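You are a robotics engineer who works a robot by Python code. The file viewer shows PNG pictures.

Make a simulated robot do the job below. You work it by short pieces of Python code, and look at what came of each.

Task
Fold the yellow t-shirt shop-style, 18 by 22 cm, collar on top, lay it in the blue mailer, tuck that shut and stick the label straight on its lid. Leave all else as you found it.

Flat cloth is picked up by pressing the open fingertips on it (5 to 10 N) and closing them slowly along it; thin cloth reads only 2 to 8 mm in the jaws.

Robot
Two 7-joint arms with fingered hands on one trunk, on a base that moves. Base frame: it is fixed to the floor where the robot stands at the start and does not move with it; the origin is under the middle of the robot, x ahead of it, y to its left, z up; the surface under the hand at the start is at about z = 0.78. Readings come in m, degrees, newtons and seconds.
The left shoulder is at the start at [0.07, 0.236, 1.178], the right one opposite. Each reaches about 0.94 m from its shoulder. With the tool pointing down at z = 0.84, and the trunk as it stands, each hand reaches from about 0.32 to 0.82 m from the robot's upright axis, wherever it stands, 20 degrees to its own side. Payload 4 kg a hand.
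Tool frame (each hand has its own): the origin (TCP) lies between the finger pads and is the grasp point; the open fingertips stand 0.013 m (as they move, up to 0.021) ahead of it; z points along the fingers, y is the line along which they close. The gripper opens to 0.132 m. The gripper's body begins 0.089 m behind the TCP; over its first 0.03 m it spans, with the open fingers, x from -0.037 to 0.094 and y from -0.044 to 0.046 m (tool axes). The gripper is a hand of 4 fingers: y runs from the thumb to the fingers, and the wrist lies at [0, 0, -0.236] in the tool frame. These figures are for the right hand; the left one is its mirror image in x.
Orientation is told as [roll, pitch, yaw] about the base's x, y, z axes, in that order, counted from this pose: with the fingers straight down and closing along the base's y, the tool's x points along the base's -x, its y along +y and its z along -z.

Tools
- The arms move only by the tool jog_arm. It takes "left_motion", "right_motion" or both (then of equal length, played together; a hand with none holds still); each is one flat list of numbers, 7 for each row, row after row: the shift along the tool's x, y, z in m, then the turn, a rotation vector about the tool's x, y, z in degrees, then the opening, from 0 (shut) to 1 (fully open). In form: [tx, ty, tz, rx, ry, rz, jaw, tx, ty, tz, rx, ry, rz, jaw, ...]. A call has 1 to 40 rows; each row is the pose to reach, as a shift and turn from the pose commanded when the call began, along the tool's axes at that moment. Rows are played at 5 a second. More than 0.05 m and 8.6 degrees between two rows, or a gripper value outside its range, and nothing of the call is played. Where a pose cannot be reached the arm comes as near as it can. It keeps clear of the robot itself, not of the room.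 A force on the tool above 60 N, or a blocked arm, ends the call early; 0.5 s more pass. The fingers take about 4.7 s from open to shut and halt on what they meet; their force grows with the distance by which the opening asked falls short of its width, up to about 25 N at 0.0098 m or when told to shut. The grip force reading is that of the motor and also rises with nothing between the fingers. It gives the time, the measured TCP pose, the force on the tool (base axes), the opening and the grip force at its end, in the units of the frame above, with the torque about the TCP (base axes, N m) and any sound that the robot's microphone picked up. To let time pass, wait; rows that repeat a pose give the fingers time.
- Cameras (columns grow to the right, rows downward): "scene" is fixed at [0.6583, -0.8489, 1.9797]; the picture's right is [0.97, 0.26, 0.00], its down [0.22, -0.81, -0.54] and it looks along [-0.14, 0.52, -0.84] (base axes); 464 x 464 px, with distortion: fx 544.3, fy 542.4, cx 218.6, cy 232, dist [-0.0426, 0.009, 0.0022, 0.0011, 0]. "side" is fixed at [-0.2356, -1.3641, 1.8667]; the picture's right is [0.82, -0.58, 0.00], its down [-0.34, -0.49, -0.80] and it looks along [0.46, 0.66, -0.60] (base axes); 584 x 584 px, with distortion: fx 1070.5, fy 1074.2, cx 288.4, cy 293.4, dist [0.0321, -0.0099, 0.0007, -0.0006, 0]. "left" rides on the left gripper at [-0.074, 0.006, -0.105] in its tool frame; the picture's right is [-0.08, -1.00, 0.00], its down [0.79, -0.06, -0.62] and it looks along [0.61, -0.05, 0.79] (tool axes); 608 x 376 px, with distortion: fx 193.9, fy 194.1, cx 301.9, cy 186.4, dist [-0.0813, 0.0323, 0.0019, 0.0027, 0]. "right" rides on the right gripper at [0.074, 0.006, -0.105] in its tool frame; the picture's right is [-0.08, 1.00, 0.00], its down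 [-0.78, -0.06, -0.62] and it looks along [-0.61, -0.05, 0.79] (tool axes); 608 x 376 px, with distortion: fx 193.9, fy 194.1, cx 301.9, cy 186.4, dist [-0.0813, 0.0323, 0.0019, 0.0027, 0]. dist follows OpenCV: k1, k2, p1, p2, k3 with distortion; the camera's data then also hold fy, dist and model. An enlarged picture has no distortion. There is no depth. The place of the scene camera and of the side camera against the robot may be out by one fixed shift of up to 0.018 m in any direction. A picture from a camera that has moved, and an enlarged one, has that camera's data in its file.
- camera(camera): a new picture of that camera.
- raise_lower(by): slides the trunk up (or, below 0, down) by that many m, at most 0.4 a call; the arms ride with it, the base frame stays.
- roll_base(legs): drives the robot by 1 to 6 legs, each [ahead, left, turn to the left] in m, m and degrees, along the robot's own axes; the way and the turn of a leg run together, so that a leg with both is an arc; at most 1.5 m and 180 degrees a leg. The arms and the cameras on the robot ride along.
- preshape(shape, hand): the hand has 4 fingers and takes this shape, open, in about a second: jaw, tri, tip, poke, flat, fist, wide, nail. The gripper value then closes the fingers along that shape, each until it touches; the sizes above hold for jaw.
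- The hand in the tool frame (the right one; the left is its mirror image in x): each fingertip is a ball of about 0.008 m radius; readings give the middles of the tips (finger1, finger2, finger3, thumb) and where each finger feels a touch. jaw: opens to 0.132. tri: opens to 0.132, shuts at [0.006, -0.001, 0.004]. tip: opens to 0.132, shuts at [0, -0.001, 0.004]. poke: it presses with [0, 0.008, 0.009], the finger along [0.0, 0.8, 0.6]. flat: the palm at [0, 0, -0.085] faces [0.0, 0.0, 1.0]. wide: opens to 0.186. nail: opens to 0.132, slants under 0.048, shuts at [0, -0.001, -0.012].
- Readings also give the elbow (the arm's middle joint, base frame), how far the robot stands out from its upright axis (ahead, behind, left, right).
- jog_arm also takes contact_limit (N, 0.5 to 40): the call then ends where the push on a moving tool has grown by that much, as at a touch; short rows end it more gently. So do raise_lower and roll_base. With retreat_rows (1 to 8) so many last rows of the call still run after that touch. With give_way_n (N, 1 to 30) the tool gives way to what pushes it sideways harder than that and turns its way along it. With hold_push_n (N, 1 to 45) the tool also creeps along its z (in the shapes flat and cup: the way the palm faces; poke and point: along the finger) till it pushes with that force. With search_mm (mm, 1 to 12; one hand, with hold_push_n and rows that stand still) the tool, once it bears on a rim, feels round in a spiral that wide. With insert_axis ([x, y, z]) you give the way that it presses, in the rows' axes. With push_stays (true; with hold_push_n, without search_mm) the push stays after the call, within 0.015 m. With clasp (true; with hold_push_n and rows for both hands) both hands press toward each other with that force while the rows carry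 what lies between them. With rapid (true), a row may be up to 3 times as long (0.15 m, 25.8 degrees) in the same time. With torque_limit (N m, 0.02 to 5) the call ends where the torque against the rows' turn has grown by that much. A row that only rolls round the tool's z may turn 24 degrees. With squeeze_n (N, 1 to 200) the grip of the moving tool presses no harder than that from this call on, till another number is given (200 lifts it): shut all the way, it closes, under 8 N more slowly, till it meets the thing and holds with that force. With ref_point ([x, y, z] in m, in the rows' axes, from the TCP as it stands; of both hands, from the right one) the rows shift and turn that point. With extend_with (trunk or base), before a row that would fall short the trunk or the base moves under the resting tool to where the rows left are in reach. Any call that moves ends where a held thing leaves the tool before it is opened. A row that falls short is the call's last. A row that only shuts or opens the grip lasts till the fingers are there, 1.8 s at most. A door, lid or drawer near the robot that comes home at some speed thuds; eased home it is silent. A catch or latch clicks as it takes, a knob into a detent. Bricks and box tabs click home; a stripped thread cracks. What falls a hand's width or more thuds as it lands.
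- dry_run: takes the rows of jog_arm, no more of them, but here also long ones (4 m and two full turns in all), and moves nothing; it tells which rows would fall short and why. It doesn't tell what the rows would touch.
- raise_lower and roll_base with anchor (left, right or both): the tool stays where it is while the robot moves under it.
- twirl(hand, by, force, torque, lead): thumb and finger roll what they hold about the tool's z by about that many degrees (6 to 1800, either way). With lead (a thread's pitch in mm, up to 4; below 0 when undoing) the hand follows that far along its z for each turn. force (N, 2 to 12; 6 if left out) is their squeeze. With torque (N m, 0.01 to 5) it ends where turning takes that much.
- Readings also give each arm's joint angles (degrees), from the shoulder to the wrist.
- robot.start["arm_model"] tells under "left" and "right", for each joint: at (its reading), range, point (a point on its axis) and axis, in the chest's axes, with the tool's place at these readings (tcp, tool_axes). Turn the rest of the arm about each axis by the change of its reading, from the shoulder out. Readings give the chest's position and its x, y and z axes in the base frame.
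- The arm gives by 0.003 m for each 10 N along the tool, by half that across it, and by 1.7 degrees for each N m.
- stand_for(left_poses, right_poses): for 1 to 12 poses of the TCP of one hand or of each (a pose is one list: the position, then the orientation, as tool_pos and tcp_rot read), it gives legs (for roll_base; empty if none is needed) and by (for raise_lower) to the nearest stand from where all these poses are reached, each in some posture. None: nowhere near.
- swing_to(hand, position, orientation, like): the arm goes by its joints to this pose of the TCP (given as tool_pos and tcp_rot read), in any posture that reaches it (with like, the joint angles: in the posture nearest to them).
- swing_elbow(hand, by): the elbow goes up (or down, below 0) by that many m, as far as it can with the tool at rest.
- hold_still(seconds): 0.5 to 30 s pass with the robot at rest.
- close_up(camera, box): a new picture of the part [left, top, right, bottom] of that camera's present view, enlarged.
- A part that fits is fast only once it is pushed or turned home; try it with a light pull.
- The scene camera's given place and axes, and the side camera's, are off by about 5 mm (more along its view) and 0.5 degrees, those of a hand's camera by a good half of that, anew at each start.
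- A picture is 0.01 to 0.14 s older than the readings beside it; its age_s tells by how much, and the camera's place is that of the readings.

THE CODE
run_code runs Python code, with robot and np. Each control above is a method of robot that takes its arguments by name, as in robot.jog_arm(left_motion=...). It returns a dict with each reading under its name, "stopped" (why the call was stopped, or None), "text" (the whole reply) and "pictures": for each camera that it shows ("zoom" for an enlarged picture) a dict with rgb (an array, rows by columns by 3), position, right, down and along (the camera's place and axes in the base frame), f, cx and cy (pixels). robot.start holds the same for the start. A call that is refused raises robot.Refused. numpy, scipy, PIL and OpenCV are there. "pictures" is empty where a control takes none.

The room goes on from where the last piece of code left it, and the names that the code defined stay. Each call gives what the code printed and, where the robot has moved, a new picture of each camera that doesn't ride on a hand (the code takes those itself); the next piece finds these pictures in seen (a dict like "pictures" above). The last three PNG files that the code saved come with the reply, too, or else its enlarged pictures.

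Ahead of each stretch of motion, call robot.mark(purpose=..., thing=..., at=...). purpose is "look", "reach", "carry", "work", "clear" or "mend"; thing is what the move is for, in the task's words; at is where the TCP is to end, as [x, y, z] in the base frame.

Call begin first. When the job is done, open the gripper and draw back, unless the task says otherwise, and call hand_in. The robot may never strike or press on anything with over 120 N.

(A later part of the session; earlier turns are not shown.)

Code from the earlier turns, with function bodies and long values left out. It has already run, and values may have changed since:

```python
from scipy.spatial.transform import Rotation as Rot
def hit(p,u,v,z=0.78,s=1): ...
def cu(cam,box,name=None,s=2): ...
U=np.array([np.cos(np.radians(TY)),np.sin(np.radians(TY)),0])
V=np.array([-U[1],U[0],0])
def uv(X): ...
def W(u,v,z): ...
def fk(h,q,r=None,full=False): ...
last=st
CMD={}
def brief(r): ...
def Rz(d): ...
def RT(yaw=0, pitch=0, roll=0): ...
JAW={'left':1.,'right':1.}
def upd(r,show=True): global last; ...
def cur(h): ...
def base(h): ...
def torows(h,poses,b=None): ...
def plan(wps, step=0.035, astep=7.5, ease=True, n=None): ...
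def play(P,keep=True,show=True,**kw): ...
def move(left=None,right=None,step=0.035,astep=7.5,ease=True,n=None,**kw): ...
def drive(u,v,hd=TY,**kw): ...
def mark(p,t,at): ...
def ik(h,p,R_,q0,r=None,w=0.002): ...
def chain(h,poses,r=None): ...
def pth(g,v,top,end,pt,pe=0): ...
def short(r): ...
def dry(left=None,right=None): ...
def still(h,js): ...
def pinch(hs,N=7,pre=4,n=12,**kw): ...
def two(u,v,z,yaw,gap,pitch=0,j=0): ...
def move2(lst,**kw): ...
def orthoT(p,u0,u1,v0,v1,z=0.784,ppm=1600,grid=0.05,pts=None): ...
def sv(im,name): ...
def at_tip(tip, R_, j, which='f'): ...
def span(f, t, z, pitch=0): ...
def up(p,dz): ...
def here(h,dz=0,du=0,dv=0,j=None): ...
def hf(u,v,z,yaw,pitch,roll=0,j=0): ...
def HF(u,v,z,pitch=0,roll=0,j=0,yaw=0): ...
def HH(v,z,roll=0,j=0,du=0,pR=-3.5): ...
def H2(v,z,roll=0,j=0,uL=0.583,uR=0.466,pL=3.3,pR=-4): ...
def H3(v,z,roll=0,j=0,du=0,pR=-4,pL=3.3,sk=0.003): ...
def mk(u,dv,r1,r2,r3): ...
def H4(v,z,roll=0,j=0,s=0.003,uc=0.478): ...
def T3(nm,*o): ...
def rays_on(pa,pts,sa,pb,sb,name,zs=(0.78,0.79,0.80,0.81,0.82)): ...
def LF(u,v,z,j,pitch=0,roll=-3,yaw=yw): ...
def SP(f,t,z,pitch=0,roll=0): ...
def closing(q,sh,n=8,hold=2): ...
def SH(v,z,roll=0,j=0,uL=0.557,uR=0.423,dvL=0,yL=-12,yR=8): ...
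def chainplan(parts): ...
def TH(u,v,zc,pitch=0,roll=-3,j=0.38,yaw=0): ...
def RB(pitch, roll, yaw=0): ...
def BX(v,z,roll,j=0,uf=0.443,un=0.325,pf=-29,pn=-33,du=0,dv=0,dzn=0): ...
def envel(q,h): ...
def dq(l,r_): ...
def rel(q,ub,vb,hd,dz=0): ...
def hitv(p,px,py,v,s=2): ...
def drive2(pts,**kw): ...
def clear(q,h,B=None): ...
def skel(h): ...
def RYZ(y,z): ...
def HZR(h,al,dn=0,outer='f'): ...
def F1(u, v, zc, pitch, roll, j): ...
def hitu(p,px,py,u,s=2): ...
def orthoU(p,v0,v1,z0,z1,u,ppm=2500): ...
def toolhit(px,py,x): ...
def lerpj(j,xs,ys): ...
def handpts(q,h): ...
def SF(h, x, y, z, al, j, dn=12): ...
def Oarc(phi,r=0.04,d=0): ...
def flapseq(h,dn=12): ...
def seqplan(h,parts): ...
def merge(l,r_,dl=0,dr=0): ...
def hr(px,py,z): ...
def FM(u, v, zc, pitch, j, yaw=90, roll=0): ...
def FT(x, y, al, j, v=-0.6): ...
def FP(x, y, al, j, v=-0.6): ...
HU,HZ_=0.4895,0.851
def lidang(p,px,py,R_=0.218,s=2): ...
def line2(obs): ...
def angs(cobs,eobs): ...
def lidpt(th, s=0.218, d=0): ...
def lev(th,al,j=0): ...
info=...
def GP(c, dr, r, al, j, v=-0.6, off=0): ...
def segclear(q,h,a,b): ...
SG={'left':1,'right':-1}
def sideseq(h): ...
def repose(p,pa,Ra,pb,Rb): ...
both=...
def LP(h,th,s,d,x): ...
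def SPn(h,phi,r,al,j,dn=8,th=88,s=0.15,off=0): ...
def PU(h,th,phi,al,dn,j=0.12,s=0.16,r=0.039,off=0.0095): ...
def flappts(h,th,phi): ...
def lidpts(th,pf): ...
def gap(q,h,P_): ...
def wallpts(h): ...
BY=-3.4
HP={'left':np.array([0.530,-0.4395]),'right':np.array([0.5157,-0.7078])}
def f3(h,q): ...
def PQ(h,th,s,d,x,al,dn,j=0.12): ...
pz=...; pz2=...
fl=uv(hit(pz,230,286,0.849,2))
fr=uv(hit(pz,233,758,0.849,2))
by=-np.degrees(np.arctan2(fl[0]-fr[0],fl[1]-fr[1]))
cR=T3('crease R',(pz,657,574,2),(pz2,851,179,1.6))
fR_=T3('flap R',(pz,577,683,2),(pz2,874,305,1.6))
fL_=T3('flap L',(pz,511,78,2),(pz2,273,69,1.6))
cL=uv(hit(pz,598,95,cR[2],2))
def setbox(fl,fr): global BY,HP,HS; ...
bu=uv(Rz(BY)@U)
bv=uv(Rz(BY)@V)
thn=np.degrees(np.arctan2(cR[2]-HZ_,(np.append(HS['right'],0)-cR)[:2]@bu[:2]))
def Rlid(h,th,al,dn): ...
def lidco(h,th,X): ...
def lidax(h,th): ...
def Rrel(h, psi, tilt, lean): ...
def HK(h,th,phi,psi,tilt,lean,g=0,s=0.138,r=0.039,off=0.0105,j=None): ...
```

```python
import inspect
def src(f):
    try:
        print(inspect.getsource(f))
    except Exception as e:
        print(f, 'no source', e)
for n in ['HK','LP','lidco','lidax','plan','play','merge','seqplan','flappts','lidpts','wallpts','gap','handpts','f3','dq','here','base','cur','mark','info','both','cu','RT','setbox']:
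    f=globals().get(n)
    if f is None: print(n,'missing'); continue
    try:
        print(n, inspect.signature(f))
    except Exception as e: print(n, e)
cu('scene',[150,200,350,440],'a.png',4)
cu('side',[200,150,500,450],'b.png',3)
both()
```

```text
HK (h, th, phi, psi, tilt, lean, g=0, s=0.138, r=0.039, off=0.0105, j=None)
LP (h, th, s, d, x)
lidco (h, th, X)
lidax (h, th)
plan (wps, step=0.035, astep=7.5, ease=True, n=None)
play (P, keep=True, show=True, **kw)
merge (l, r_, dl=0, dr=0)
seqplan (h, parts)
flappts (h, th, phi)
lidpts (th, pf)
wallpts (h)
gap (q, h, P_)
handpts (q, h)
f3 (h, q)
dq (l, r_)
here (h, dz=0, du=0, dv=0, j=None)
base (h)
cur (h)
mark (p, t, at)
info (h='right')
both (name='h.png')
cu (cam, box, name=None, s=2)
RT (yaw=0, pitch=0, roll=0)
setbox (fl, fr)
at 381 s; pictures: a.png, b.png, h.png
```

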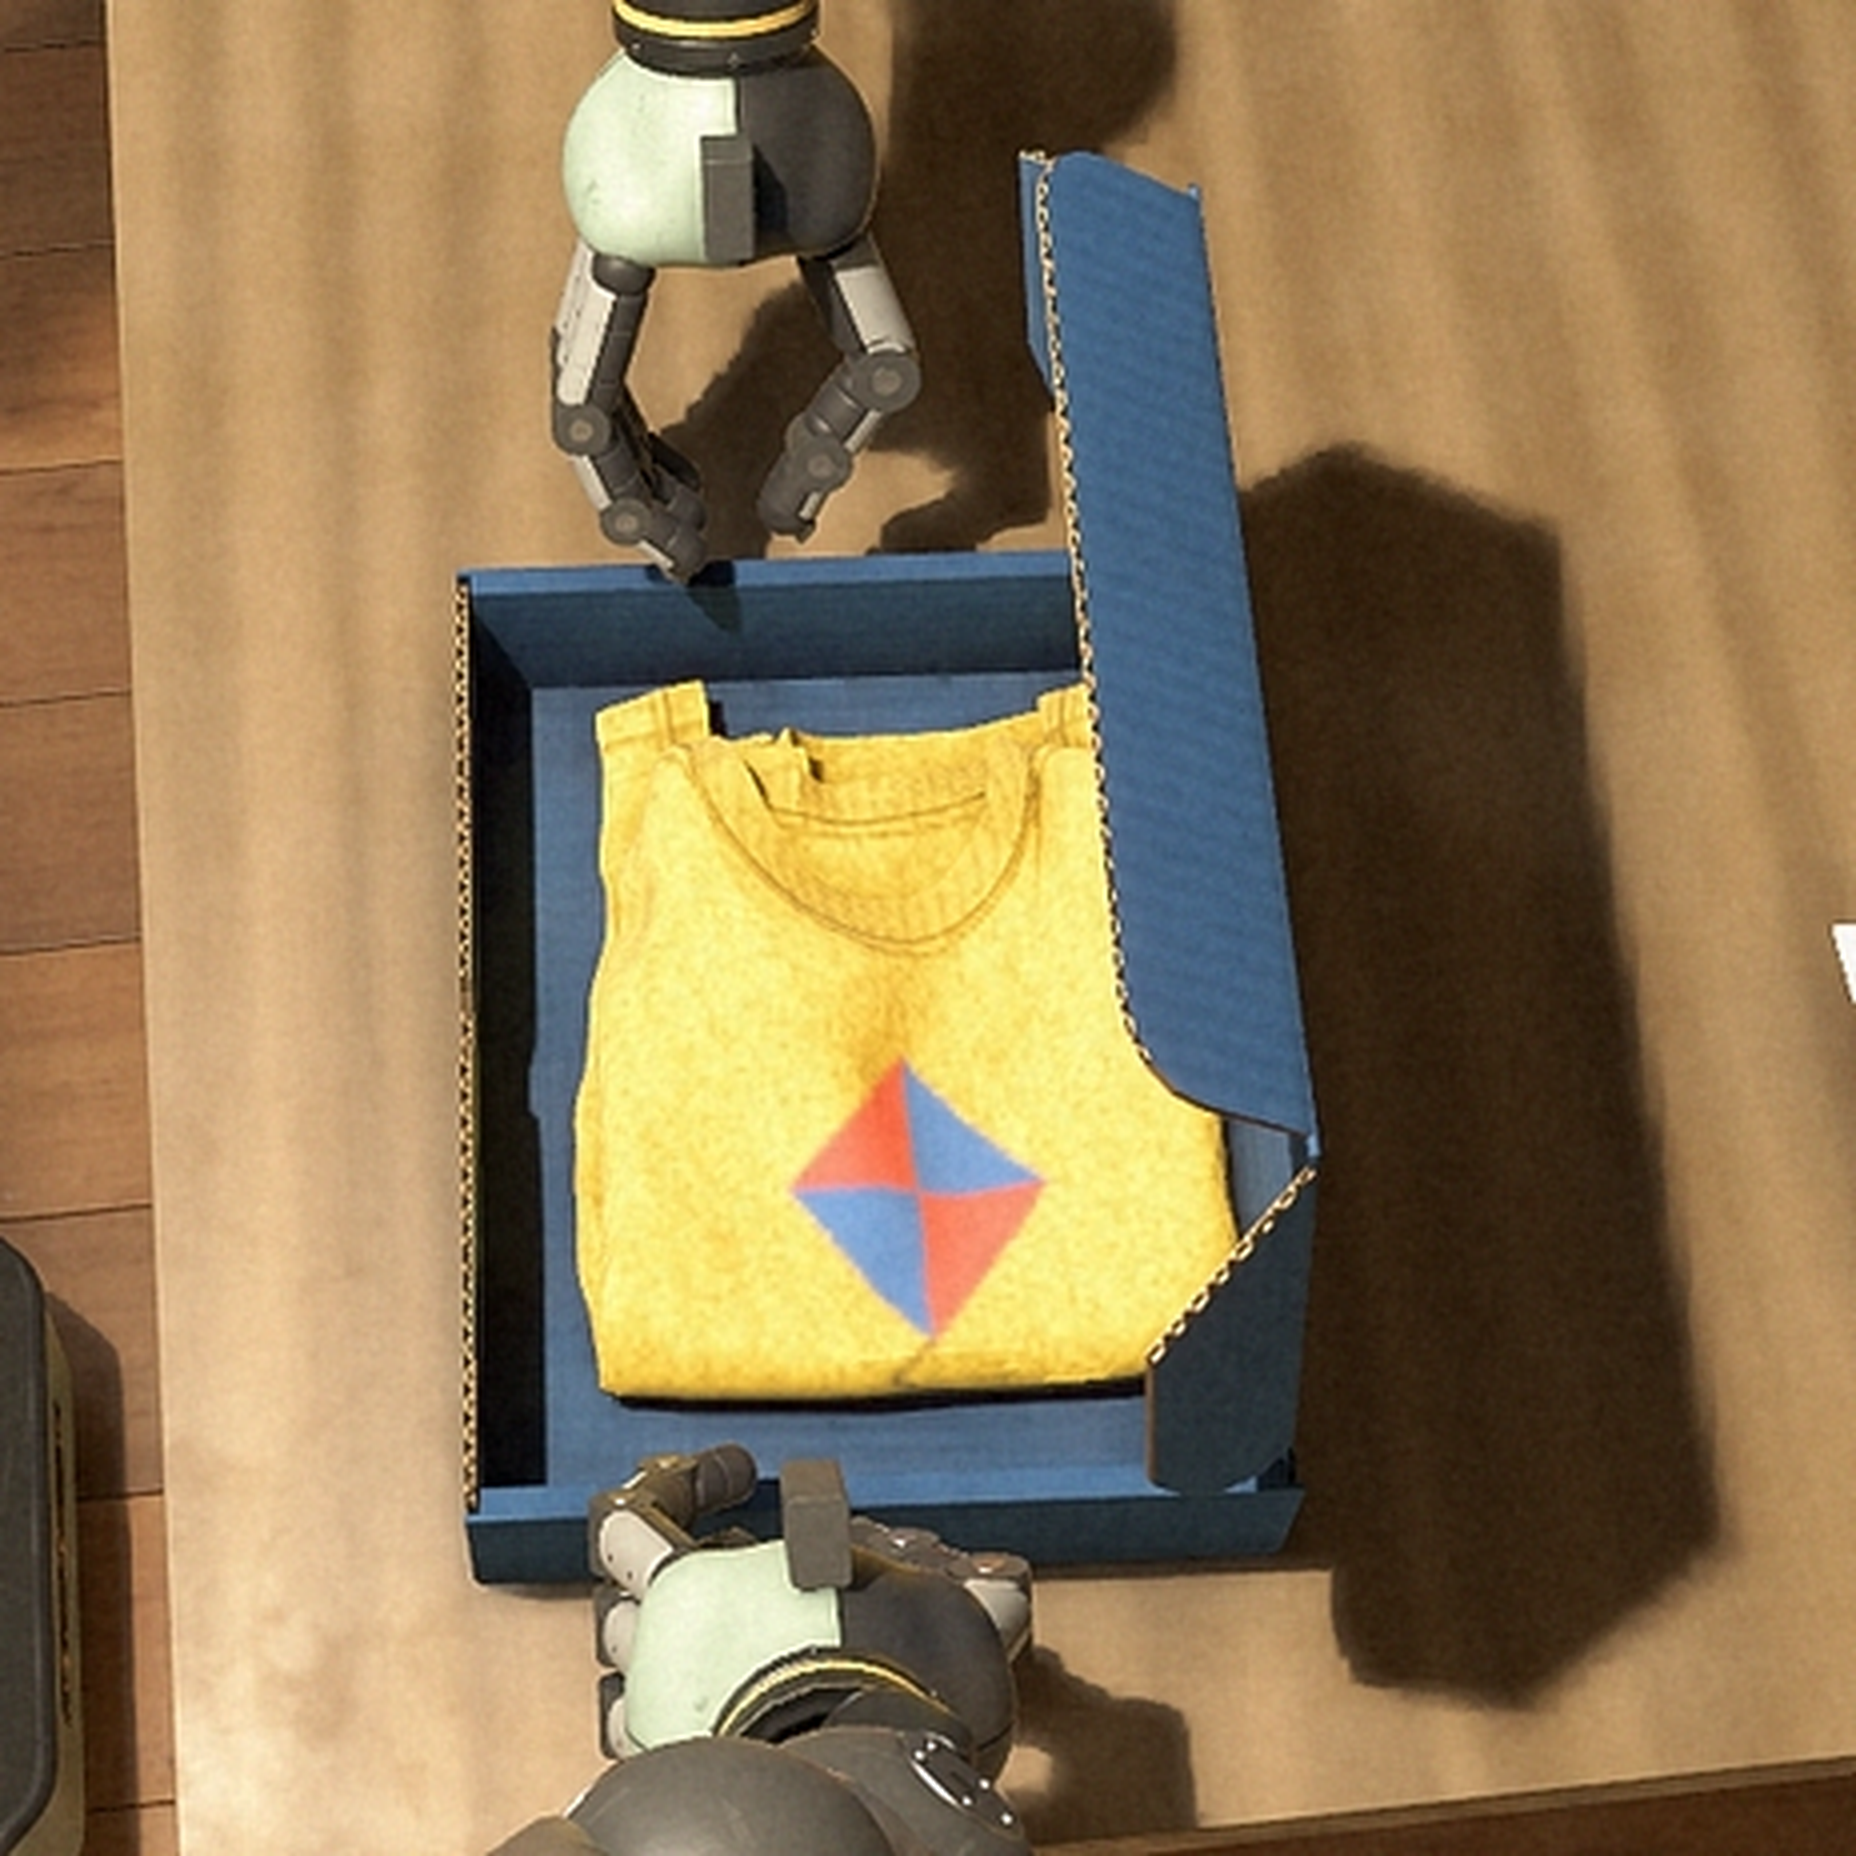

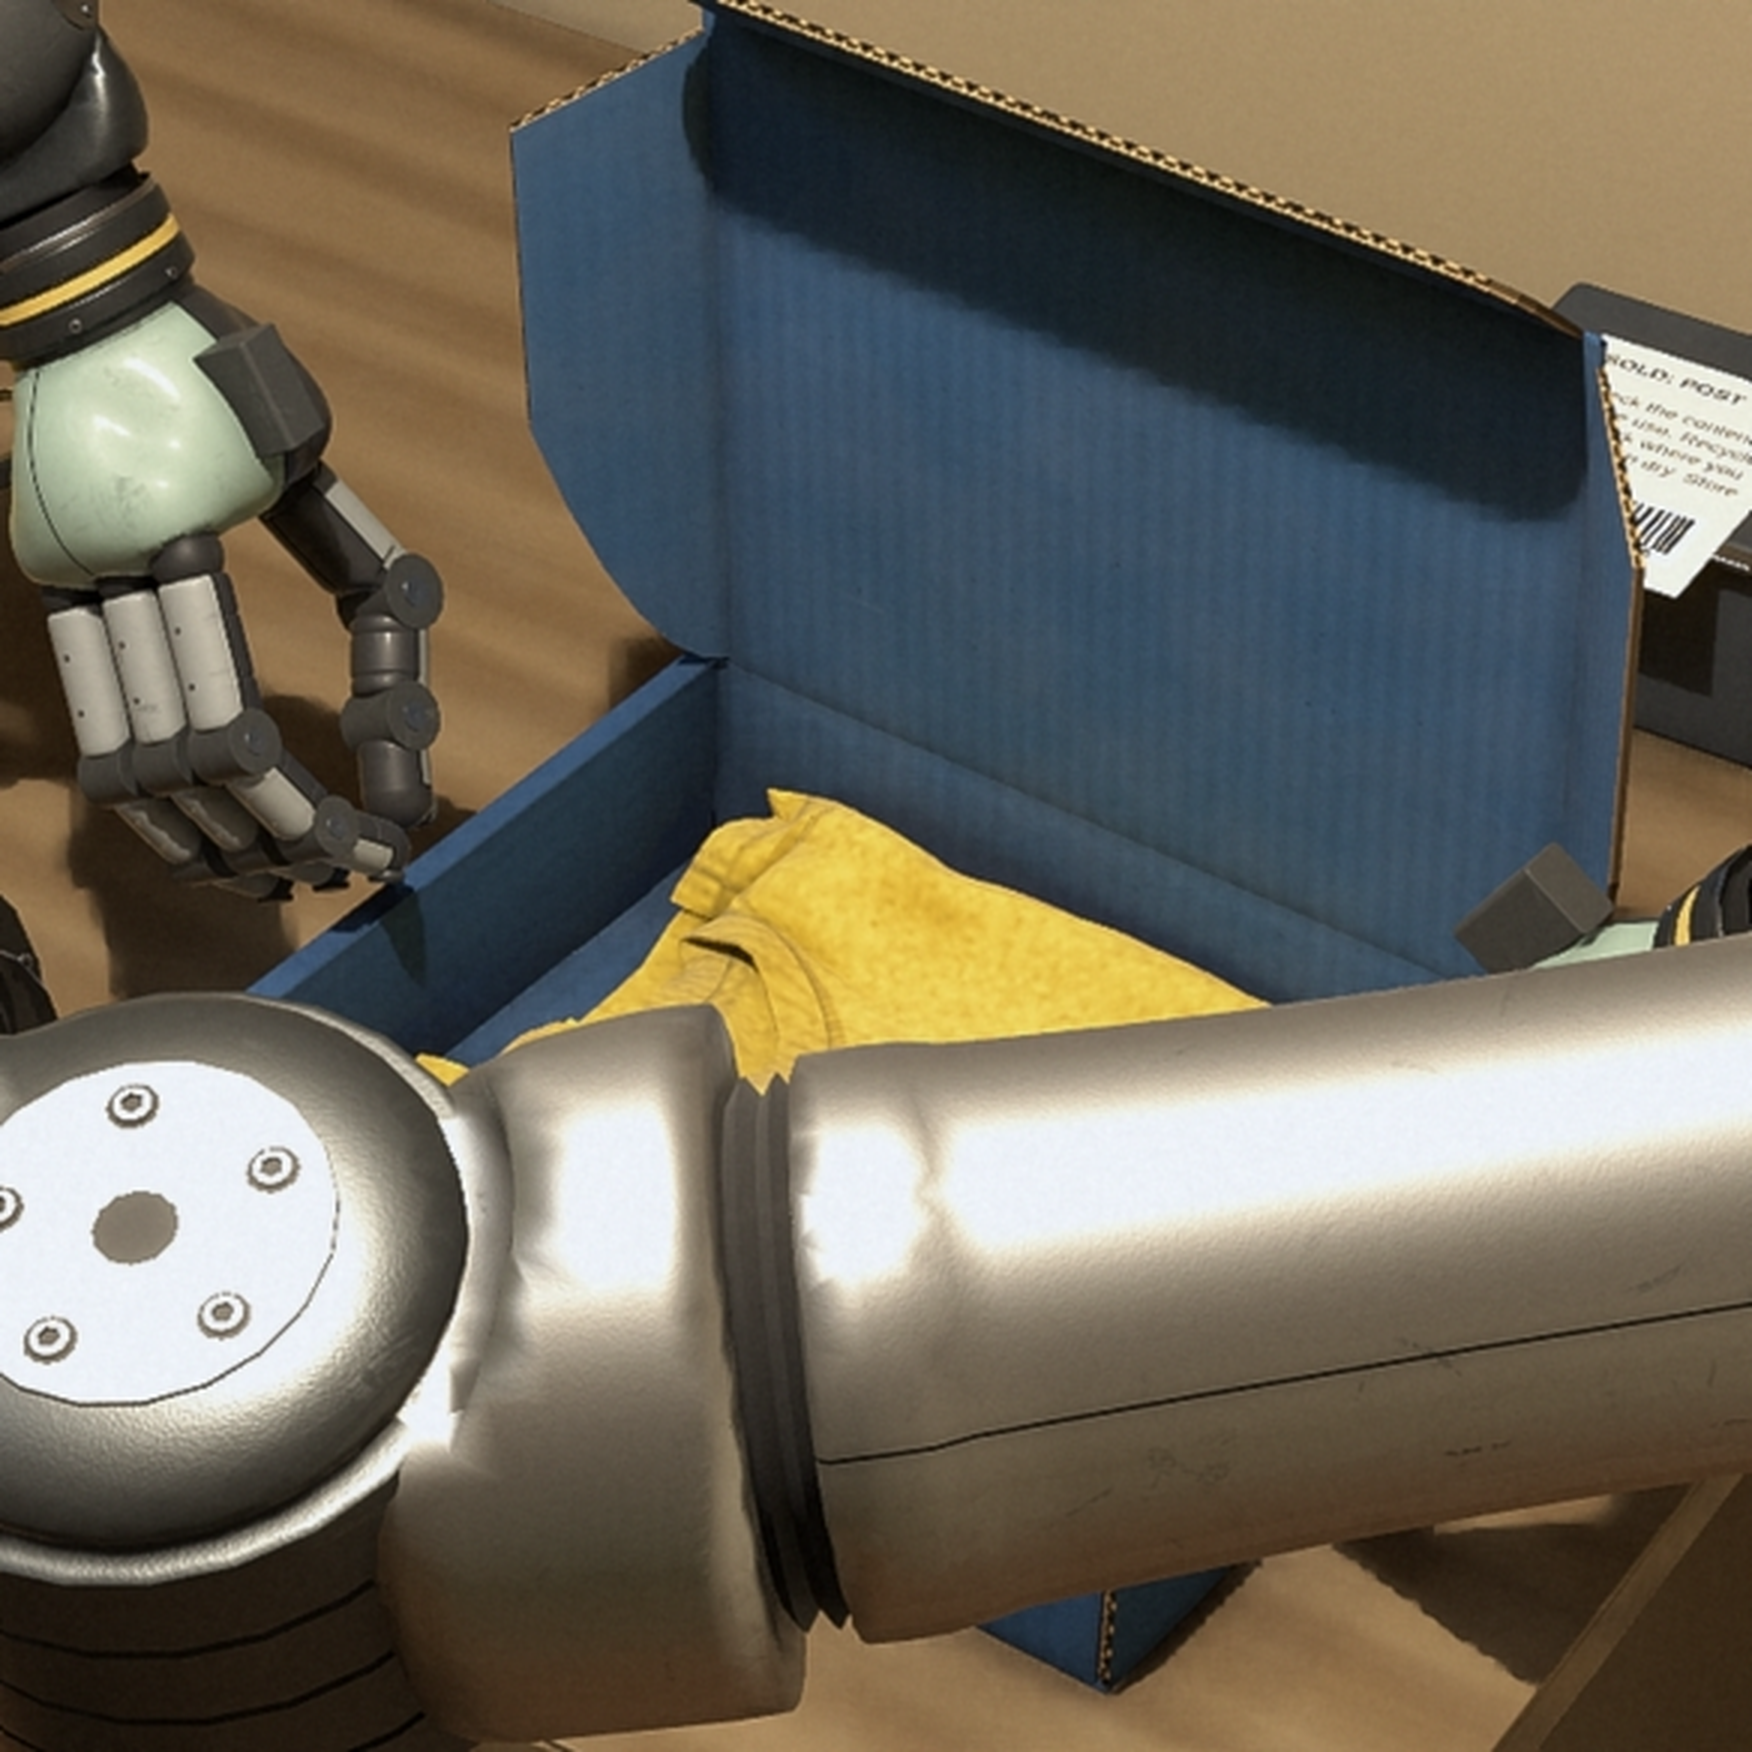

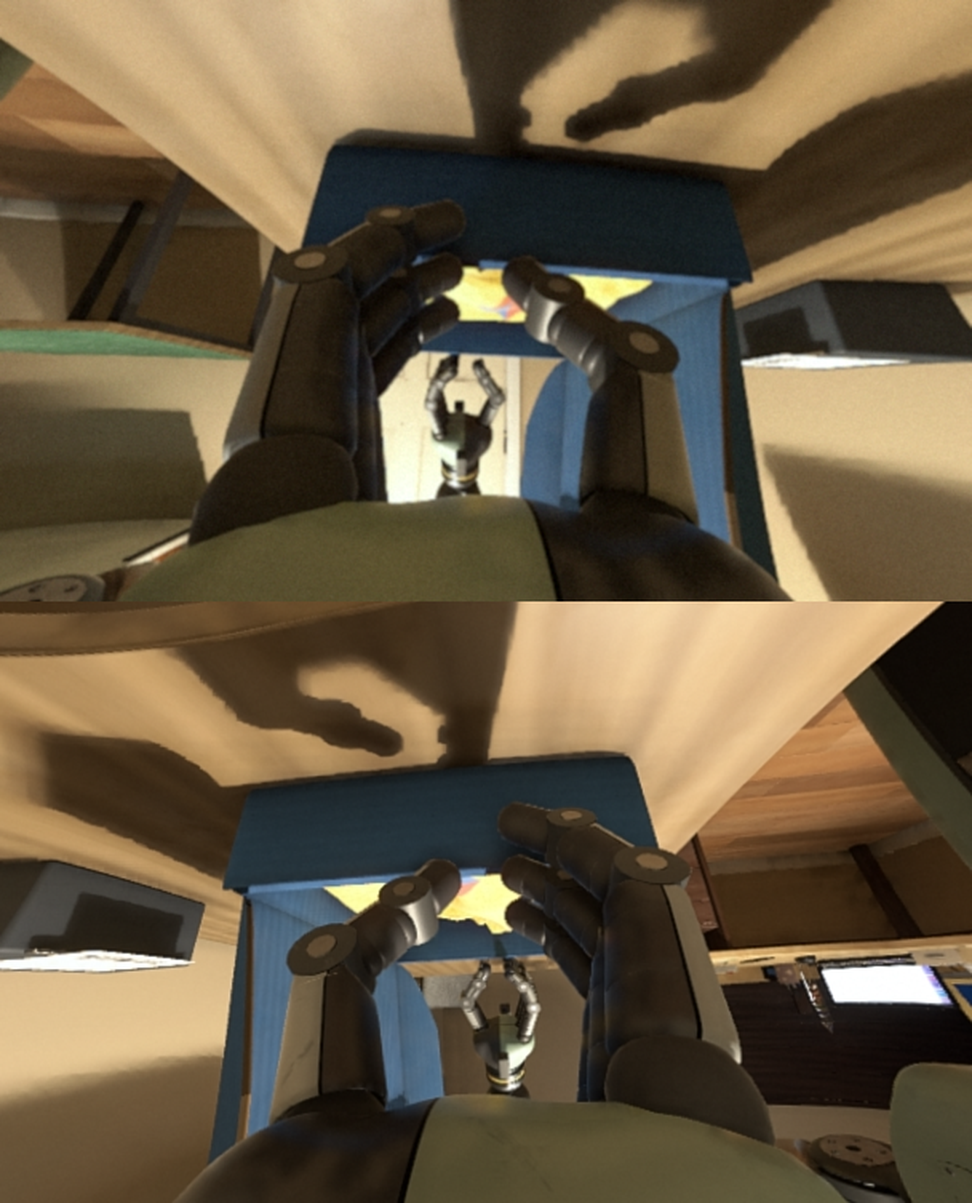

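```python
np.set_printoptions(precision=4,suppress=True,linewidth=160)
print('HP',HP,'HS',HS,'BY',BY,'SG',SG)
q=HK('right',84,45,60,25,20,g=0.01)
print(type(q),q)
print(HK.thumb)
print('here',here('right'))
print('base',base('right'))
print('cur',cur('right'))
print('CMD',CMD,'JAW',JAW)
print(lidax('right',84))
print(LP('right',84,0.1,0.02,0.01), lidco('right',84,LP('right',84,0.1,0.02,0.01)))
import dis
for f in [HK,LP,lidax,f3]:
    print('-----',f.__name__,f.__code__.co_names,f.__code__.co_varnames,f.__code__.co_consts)
```

```text
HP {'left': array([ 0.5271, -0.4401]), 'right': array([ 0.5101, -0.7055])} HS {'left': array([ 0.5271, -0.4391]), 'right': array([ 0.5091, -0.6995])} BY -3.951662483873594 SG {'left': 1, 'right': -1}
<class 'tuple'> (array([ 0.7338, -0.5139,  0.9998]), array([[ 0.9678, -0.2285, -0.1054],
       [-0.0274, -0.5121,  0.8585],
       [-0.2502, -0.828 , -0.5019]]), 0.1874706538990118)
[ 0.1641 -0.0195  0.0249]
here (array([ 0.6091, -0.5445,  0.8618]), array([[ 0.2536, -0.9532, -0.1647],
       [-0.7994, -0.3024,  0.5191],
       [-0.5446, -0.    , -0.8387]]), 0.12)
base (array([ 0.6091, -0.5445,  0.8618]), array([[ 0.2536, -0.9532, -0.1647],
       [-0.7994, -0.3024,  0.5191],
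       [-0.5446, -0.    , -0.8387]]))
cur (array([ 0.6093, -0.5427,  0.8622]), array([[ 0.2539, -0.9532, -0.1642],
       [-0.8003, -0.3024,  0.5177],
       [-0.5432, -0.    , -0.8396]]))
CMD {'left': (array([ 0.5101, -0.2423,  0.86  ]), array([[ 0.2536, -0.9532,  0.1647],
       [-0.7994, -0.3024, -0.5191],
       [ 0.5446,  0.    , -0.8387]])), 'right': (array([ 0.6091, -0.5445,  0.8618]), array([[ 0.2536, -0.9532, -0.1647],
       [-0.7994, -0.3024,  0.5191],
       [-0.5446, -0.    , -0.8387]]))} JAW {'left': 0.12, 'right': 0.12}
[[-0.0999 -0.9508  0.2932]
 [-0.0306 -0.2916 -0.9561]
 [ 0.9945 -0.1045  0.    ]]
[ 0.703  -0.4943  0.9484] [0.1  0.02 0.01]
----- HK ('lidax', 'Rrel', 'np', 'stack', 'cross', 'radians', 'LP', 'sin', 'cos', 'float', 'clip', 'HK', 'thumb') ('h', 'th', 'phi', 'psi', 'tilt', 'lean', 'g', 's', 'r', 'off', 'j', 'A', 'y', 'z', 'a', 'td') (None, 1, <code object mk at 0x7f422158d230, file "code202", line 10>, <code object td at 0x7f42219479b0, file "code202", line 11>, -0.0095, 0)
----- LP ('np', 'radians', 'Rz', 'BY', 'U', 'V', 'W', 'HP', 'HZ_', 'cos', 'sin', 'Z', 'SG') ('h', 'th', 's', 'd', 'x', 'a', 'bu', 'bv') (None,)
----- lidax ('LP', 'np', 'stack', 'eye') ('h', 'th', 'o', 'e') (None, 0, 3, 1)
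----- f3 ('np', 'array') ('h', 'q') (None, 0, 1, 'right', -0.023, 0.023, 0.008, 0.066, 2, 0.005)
at 381 s; pictures: none, as the robot has not moved
```

```python
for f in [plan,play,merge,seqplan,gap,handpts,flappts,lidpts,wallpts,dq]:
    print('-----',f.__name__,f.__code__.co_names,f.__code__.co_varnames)
def shift(q,h,th,ds=0,dd=0,dx=0,j=None):
    A=lidax(h,th)
    return (q[0]+A@np.array([ds,dd,dx]),q[1],q[2] if j is None else j)
for h in ('left','right'):
    for th,phi,g in [(85,30,0.012),(85,45,0.012),(84,60,0.01),(82,80,0.006),(80,100,0.001),(60,100,0),(40,100,0)]:
        q=HK(h,th,phi,60,25,20,g=g)
        print(h,th,phi,'tcp',uv(q[0]),'j %.3f'%q[2],'thumb',HK.thumb,'f3',lidco(h,th,f3(h,q)),'gapflap %.4f'%gap(q,h,flappts(h,th,phi)),'lid %.4f'%gap(q,h,lidpts(th,48)),'wall %.4f'%gap(q,h,wallpts(h)))
```

```text
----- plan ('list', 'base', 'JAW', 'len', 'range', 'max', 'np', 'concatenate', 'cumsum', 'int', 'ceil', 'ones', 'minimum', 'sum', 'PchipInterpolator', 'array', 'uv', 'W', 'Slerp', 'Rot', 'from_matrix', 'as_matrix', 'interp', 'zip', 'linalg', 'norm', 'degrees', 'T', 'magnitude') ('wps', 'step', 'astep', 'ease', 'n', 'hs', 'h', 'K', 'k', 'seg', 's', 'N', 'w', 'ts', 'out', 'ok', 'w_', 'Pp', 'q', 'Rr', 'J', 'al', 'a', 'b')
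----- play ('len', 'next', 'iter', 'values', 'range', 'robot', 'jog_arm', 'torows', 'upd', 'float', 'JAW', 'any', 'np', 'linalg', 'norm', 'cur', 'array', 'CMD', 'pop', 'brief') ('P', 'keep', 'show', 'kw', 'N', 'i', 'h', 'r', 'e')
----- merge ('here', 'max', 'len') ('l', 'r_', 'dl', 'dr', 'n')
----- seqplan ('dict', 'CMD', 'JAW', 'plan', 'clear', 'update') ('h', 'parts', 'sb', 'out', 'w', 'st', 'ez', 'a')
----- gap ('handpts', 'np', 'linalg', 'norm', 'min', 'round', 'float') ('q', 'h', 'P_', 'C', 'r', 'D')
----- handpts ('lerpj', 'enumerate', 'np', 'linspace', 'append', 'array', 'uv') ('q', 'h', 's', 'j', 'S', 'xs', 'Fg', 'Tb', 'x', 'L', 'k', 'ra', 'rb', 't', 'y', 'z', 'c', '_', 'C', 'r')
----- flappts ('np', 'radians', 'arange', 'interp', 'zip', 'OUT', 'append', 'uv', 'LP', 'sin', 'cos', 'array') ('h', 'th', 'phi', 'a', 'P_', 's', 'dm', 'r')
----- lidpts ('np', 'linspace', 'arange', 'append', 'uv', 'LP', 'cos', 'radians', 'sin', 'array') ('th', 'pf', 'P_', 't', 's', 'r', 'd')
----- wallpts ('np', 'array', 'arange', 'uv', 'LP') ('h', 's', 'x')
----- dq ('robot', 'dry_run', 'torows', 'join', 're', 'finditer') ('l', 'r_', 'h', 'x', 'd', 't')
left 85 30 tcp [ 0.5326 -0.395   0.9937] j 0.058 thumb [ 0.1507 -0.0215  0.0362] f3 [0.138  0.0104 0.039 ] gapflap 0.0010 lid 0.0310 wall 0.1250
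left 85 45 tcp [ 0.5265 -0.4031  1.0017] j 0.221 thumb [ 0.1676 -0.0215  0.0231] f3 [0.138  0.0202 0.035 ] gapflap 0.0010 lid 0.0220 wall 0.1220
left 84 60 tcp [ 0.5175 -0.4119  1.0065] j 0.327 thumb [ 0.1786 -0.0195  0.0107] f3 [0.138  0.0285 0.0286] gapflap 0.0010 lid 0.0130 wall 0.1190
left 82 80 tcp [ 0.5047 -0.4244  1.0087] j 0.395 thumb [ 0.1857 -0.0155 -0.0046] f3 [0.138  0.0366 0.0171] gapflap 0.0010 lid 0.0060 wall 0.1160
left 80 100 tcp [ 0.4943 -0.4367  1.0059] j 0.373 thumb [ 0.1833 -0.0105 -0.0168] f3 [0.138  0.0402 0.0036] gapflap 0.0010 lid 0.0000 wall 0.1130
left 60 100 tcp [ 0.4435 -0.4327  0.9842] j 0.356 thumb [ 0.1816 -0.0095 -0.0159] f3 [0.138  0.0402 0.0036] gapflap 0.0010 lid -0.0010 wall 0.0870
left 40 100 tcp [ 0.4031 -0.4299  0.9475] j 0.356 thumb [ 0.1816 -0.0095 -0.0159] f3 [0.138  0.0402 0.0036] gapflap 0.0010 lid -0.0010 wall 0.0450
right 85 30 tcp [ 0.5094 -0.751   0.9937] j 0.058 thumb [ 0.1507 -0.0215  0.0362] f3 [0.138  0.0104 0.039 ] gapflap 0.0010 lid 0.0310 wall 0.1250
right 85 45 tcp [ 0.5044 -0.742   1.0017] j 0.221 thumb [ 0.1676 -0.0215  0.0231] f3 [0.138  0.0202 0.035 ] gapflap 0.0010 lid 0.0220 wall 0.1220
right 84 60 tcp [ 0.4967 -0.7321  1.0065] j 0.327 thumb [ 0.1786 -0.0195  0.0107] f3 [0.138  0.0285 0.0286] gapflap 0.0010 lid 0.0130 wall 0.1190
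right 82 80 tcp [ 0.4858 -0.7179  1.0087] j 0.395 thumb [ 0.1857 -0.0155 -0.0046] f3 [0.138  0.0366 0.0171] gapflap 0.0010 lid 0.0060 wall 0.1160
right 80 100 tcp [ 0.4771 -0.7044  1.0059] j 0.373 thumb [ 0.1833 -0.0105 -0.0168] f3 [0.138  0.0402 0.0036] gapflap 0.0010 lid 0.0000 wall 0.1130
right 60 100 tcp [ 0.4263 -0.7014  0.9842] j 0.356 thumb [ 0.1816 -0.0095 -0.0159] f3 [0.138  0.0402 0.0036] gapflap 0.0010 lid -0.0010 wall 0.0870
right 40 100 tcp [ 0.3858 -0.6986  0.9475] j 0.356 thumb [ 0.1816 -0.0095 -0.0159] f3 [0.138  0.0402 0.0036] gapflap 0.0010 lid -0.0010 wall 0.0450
at 381 s; pictures: none, as the robot has not moved
```

```python
J0=0.365
def HK2(h,th,phi,**k): return HK(h,th,phi,60,25,20,j=k.pop('j',J0),**k)
ph0={'left':51,'right':45}
wps={}
for h in ('left','right'):
    a=HK2(h,85,ph0[h]-10)
    w1=here(h,dz=0.035,du=0.01,dv=SG[h]*0.022,j=0.2)
    w2=shift(a,h,85,ds=-0.03,dd=0.012,dx=0.03)
    wps[h]=[w1,w2,a]
PA=plan(wps,step=0.03,astep=7)
print(len(PA['left']))
for h in PA:
    print(h,[ (gap(q,h,flappts(h,85,ph0[h])),gap(q,h,wallpts(h))) for q in PA[h]])
# push + lower
PB={h:[HK2(h,th,ph) for th,ph in [(85,48),(84.5,56),(84,65),(83,75),(82,85),(81,94),(80,100)]] for h in ('left','right')}
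PC={h:[HK2(h,th,100,j=0.357) for th in [78,74,69,64,59,54,49,44,40,38]] for h in ('left','right')}
print(dq(PA['left']+PB['left']+PC['left'],PA['right']+PB['right']+PC['right']))
```

```text
15
left [(0.041, 0.013), (0.037, 0.037), (0.032, 0.05), (0.026, 0.059), (0.019, 0.067), (0.009, 0.072), (0.003, 0.077), (0.01, 0.081), (0.019, 0.085), (0.02, 0.09), (0.018, 0.095), (0.022, 0.102), (0.024, 0.11), (0.014, 0.117), (0.008, 0.123)]
right [(0.04, 0.021), (0.036, 0.043), (0.032, 0.056), (0.027, 0.066), (0.02, 0.073), (0.01, 0.078), (0.006, 0.082), (0.011, 0.086), (0.02, 0.09), (0.022, 0.093), (0.018, 0.098), (0.02, 0.103), (0.022, 0.112), (0.013, 0.119), (0.008, 0.124)]
ok
at 381 s; pictures: scene, side
```

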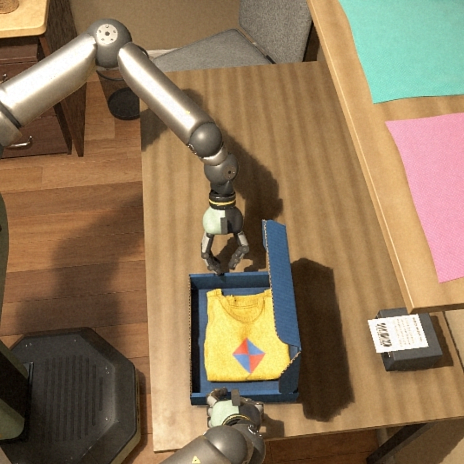

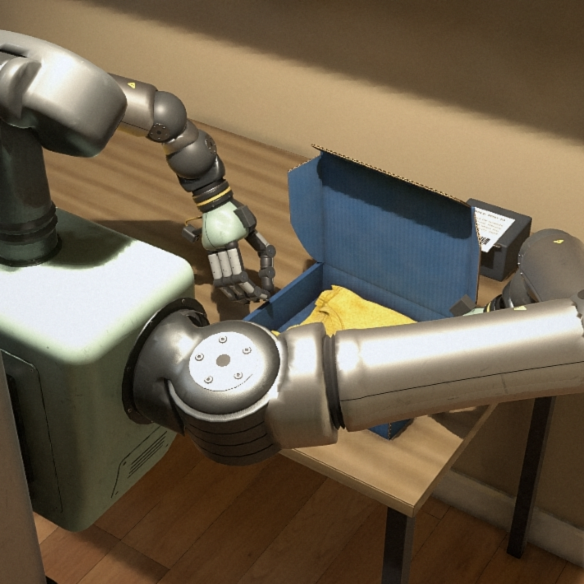

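```python
wps={}
for h in ('left','right'):
    a=HK2(h,85,ph0[h]-10)
    w1=here(h,dz=0.03,du=0.008,dv=SG[h]*0.035,j=0.2)
    w2=shift(a,h,85,ds=-0.035,dd=0.012,dx=0.045)
    wps[h]=[w1,w2,a]
PA=plan(wps,step=0.03,astep=7)
g={h:[gap(q,h,flappts(h,85,ph0[h])) for q in PA[h]] for h in PA}
print(len(PA['left']),g)
r_=dq(PA['left']+PB['left']+PC['left'],PA['right']+PB['right']+PC['right']); print(r_)
if r_=='ok' and min(min(g[h][:-2]) for h in g)>0.012:
    mark('reach','side flaps of the blue mailer',PA['right'][-1][0])
    play(PA)
    cu('scene',[200,170,350,430],'a.png',3)
    cu('side',[200,100,560,400],'b.png',2)
    both()
```

```text
16 {'left': [0.044, 0.048, 0.046, 0.041, 0.035, 0.026, 0.018, 0.019, 0.028, 0.034, 0.033, 0.035, 0.039, 0.03, 0.015, 0.008], 'right': [0.043, 0.046, 0.046, 0.042, 0.036, 0.028, 0.022, 0.022, 0.027, 0.035, 0.033, 0.033, 0.036, 0.028, 0.014, 0.008]}
ok
t 385.1 stopped: None
  left uvz [ 0.5327 -0.4056  1.0095] rpyT [-58.3  15.3  14.9] F [-2.1 -3.5  1.3] w 0.047 g 0.2 elb [ 0.19 -0.08  1.23] q [ 103   35 -120   67   -9   54  -82]
  right uvz [ 0.5148 -0.7403  1.0103] rpyT [-58.2 -15.4 157.3] F [-0.9  2.1 -0.1] w 0.047 g 0.1 elb [ 0.12 -0.98  1.23] q [ 106   52 -120   70  -21   58  -94]
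at 385 s; pictures: scene, side, a.png, b.png, h.png
```

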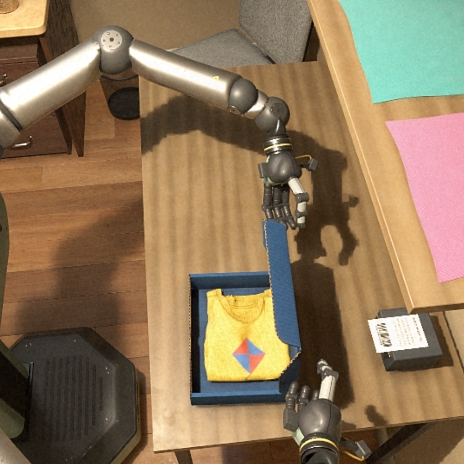

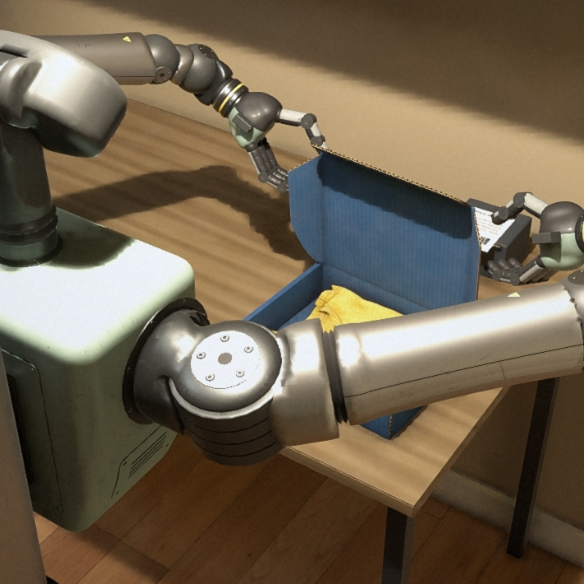

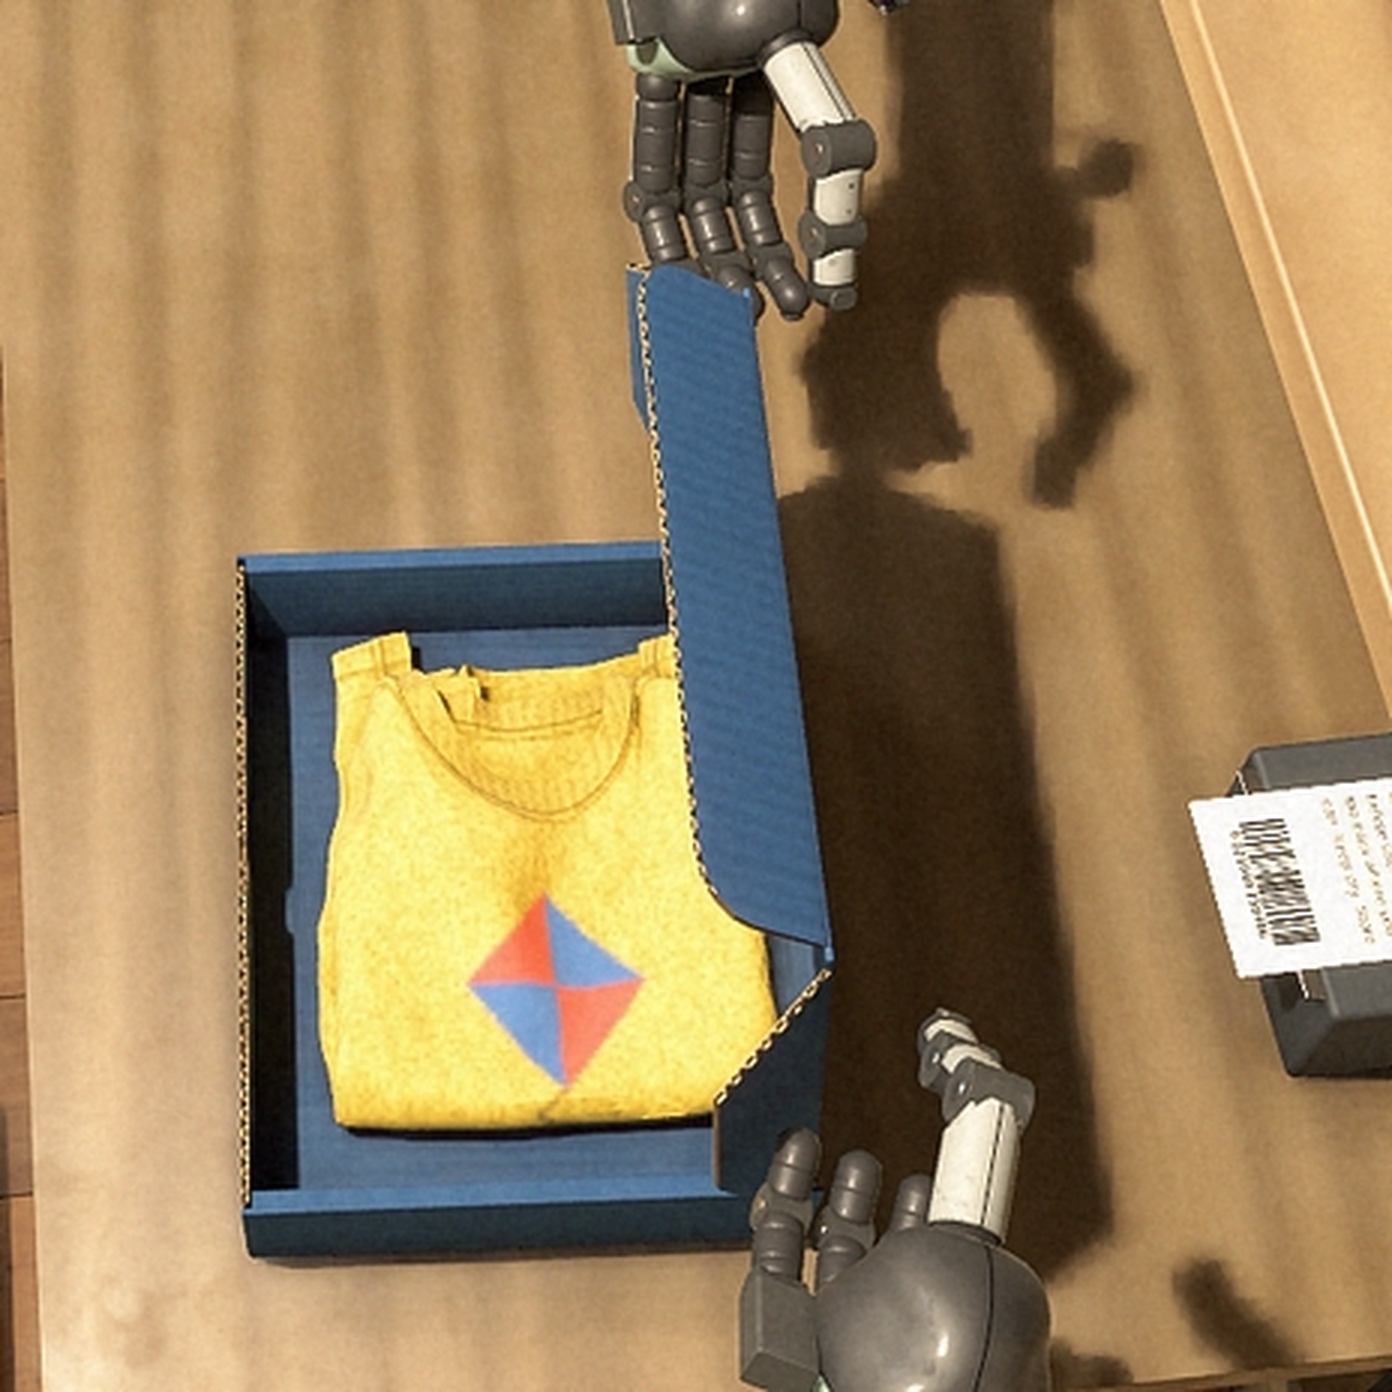

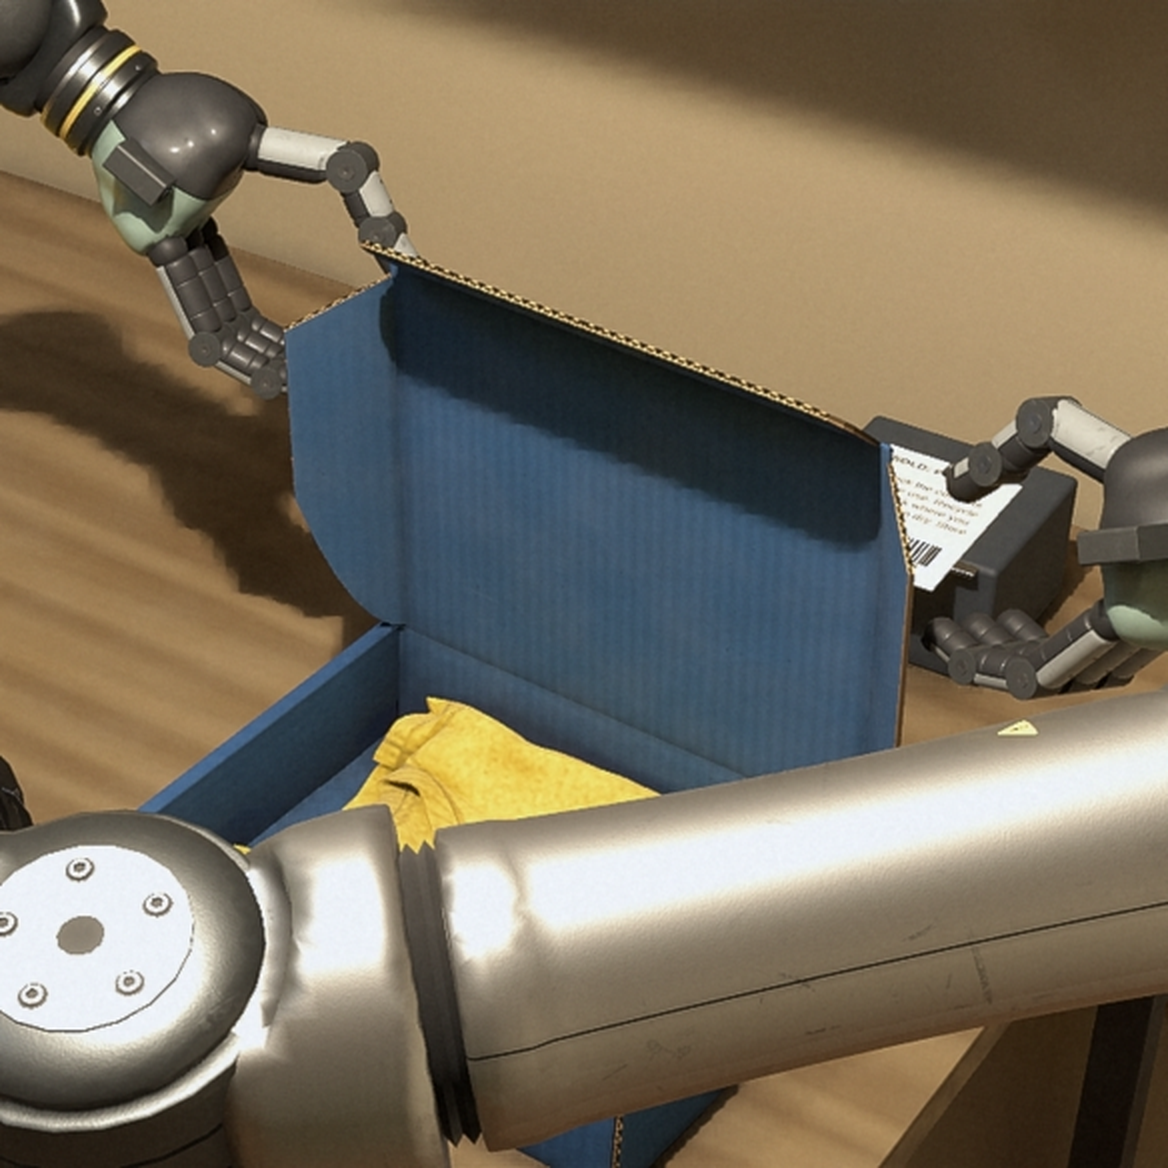

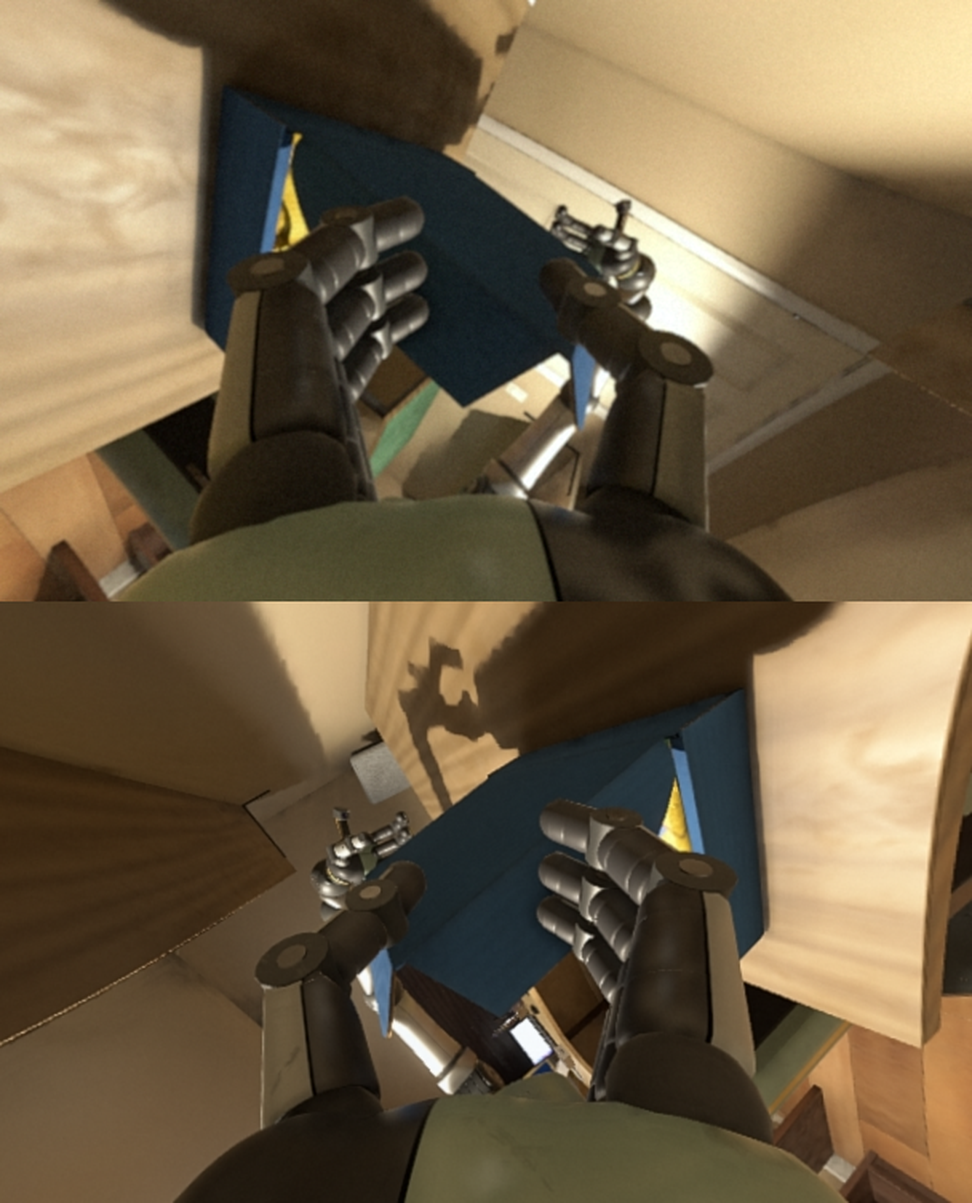

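```python
mark('work','side flaps of the blue mailer',PB['right'][-1][0])
play(PB)
info('left');info('right')
cu('scene',[180,190,330,420],'a.png',3)
cu('side',[220,100,540,380],'b.png',2)
both()
```

```text
t 386.9 stopped: None
  left uvz [ 0.4939 -0.4335  1.0051] rpyT [-60.   10.5  14.4] F [-1.4  0.4  2.2] w 0.0478 g 0.1 elb [ 0.17 -0.05  1.24] q [ 105   40 -120   82   -8   42  -85]
  right uvz [ 0.4772 -0.7051  1.0065] rpyT [-59.7 -10.8 157.7] F [-0.7 -2.   0.6] w 0.0475 g 0.1 elb [ 0.09 -1.01  1.22] q [ 108   59 -119   86  -20   46  -95]
['left_wrist_torque: [0.6, 0.13, 0.2]', 'left_fingertips: [[-0.022, 0.0319, 0.0052], [0.0005, 0.0317, 0.0052], [0.0228, 0.0338, 0.0051], [0.0009, -0.0334, 0.0039]]', 'left_touch: [-, -, [0.0282, 0.0327, 0.0135], -]']
['right_wrist_torque: [-0.31, -0.2, -0.08]', 'right_fingertips: [[0.0229, 0.0324, 0.0054], [-0.0001, 0.032, 0.0059], [-0.0236, 0.0328, 0.0054], [0.0, -0.0332, 0.0043]]', 'right_touch: [-, -, [-0.0277, 0.0334, 0.013], -]']
at 387 s; pictures: scene, side, a.png, b.png, h.png
```

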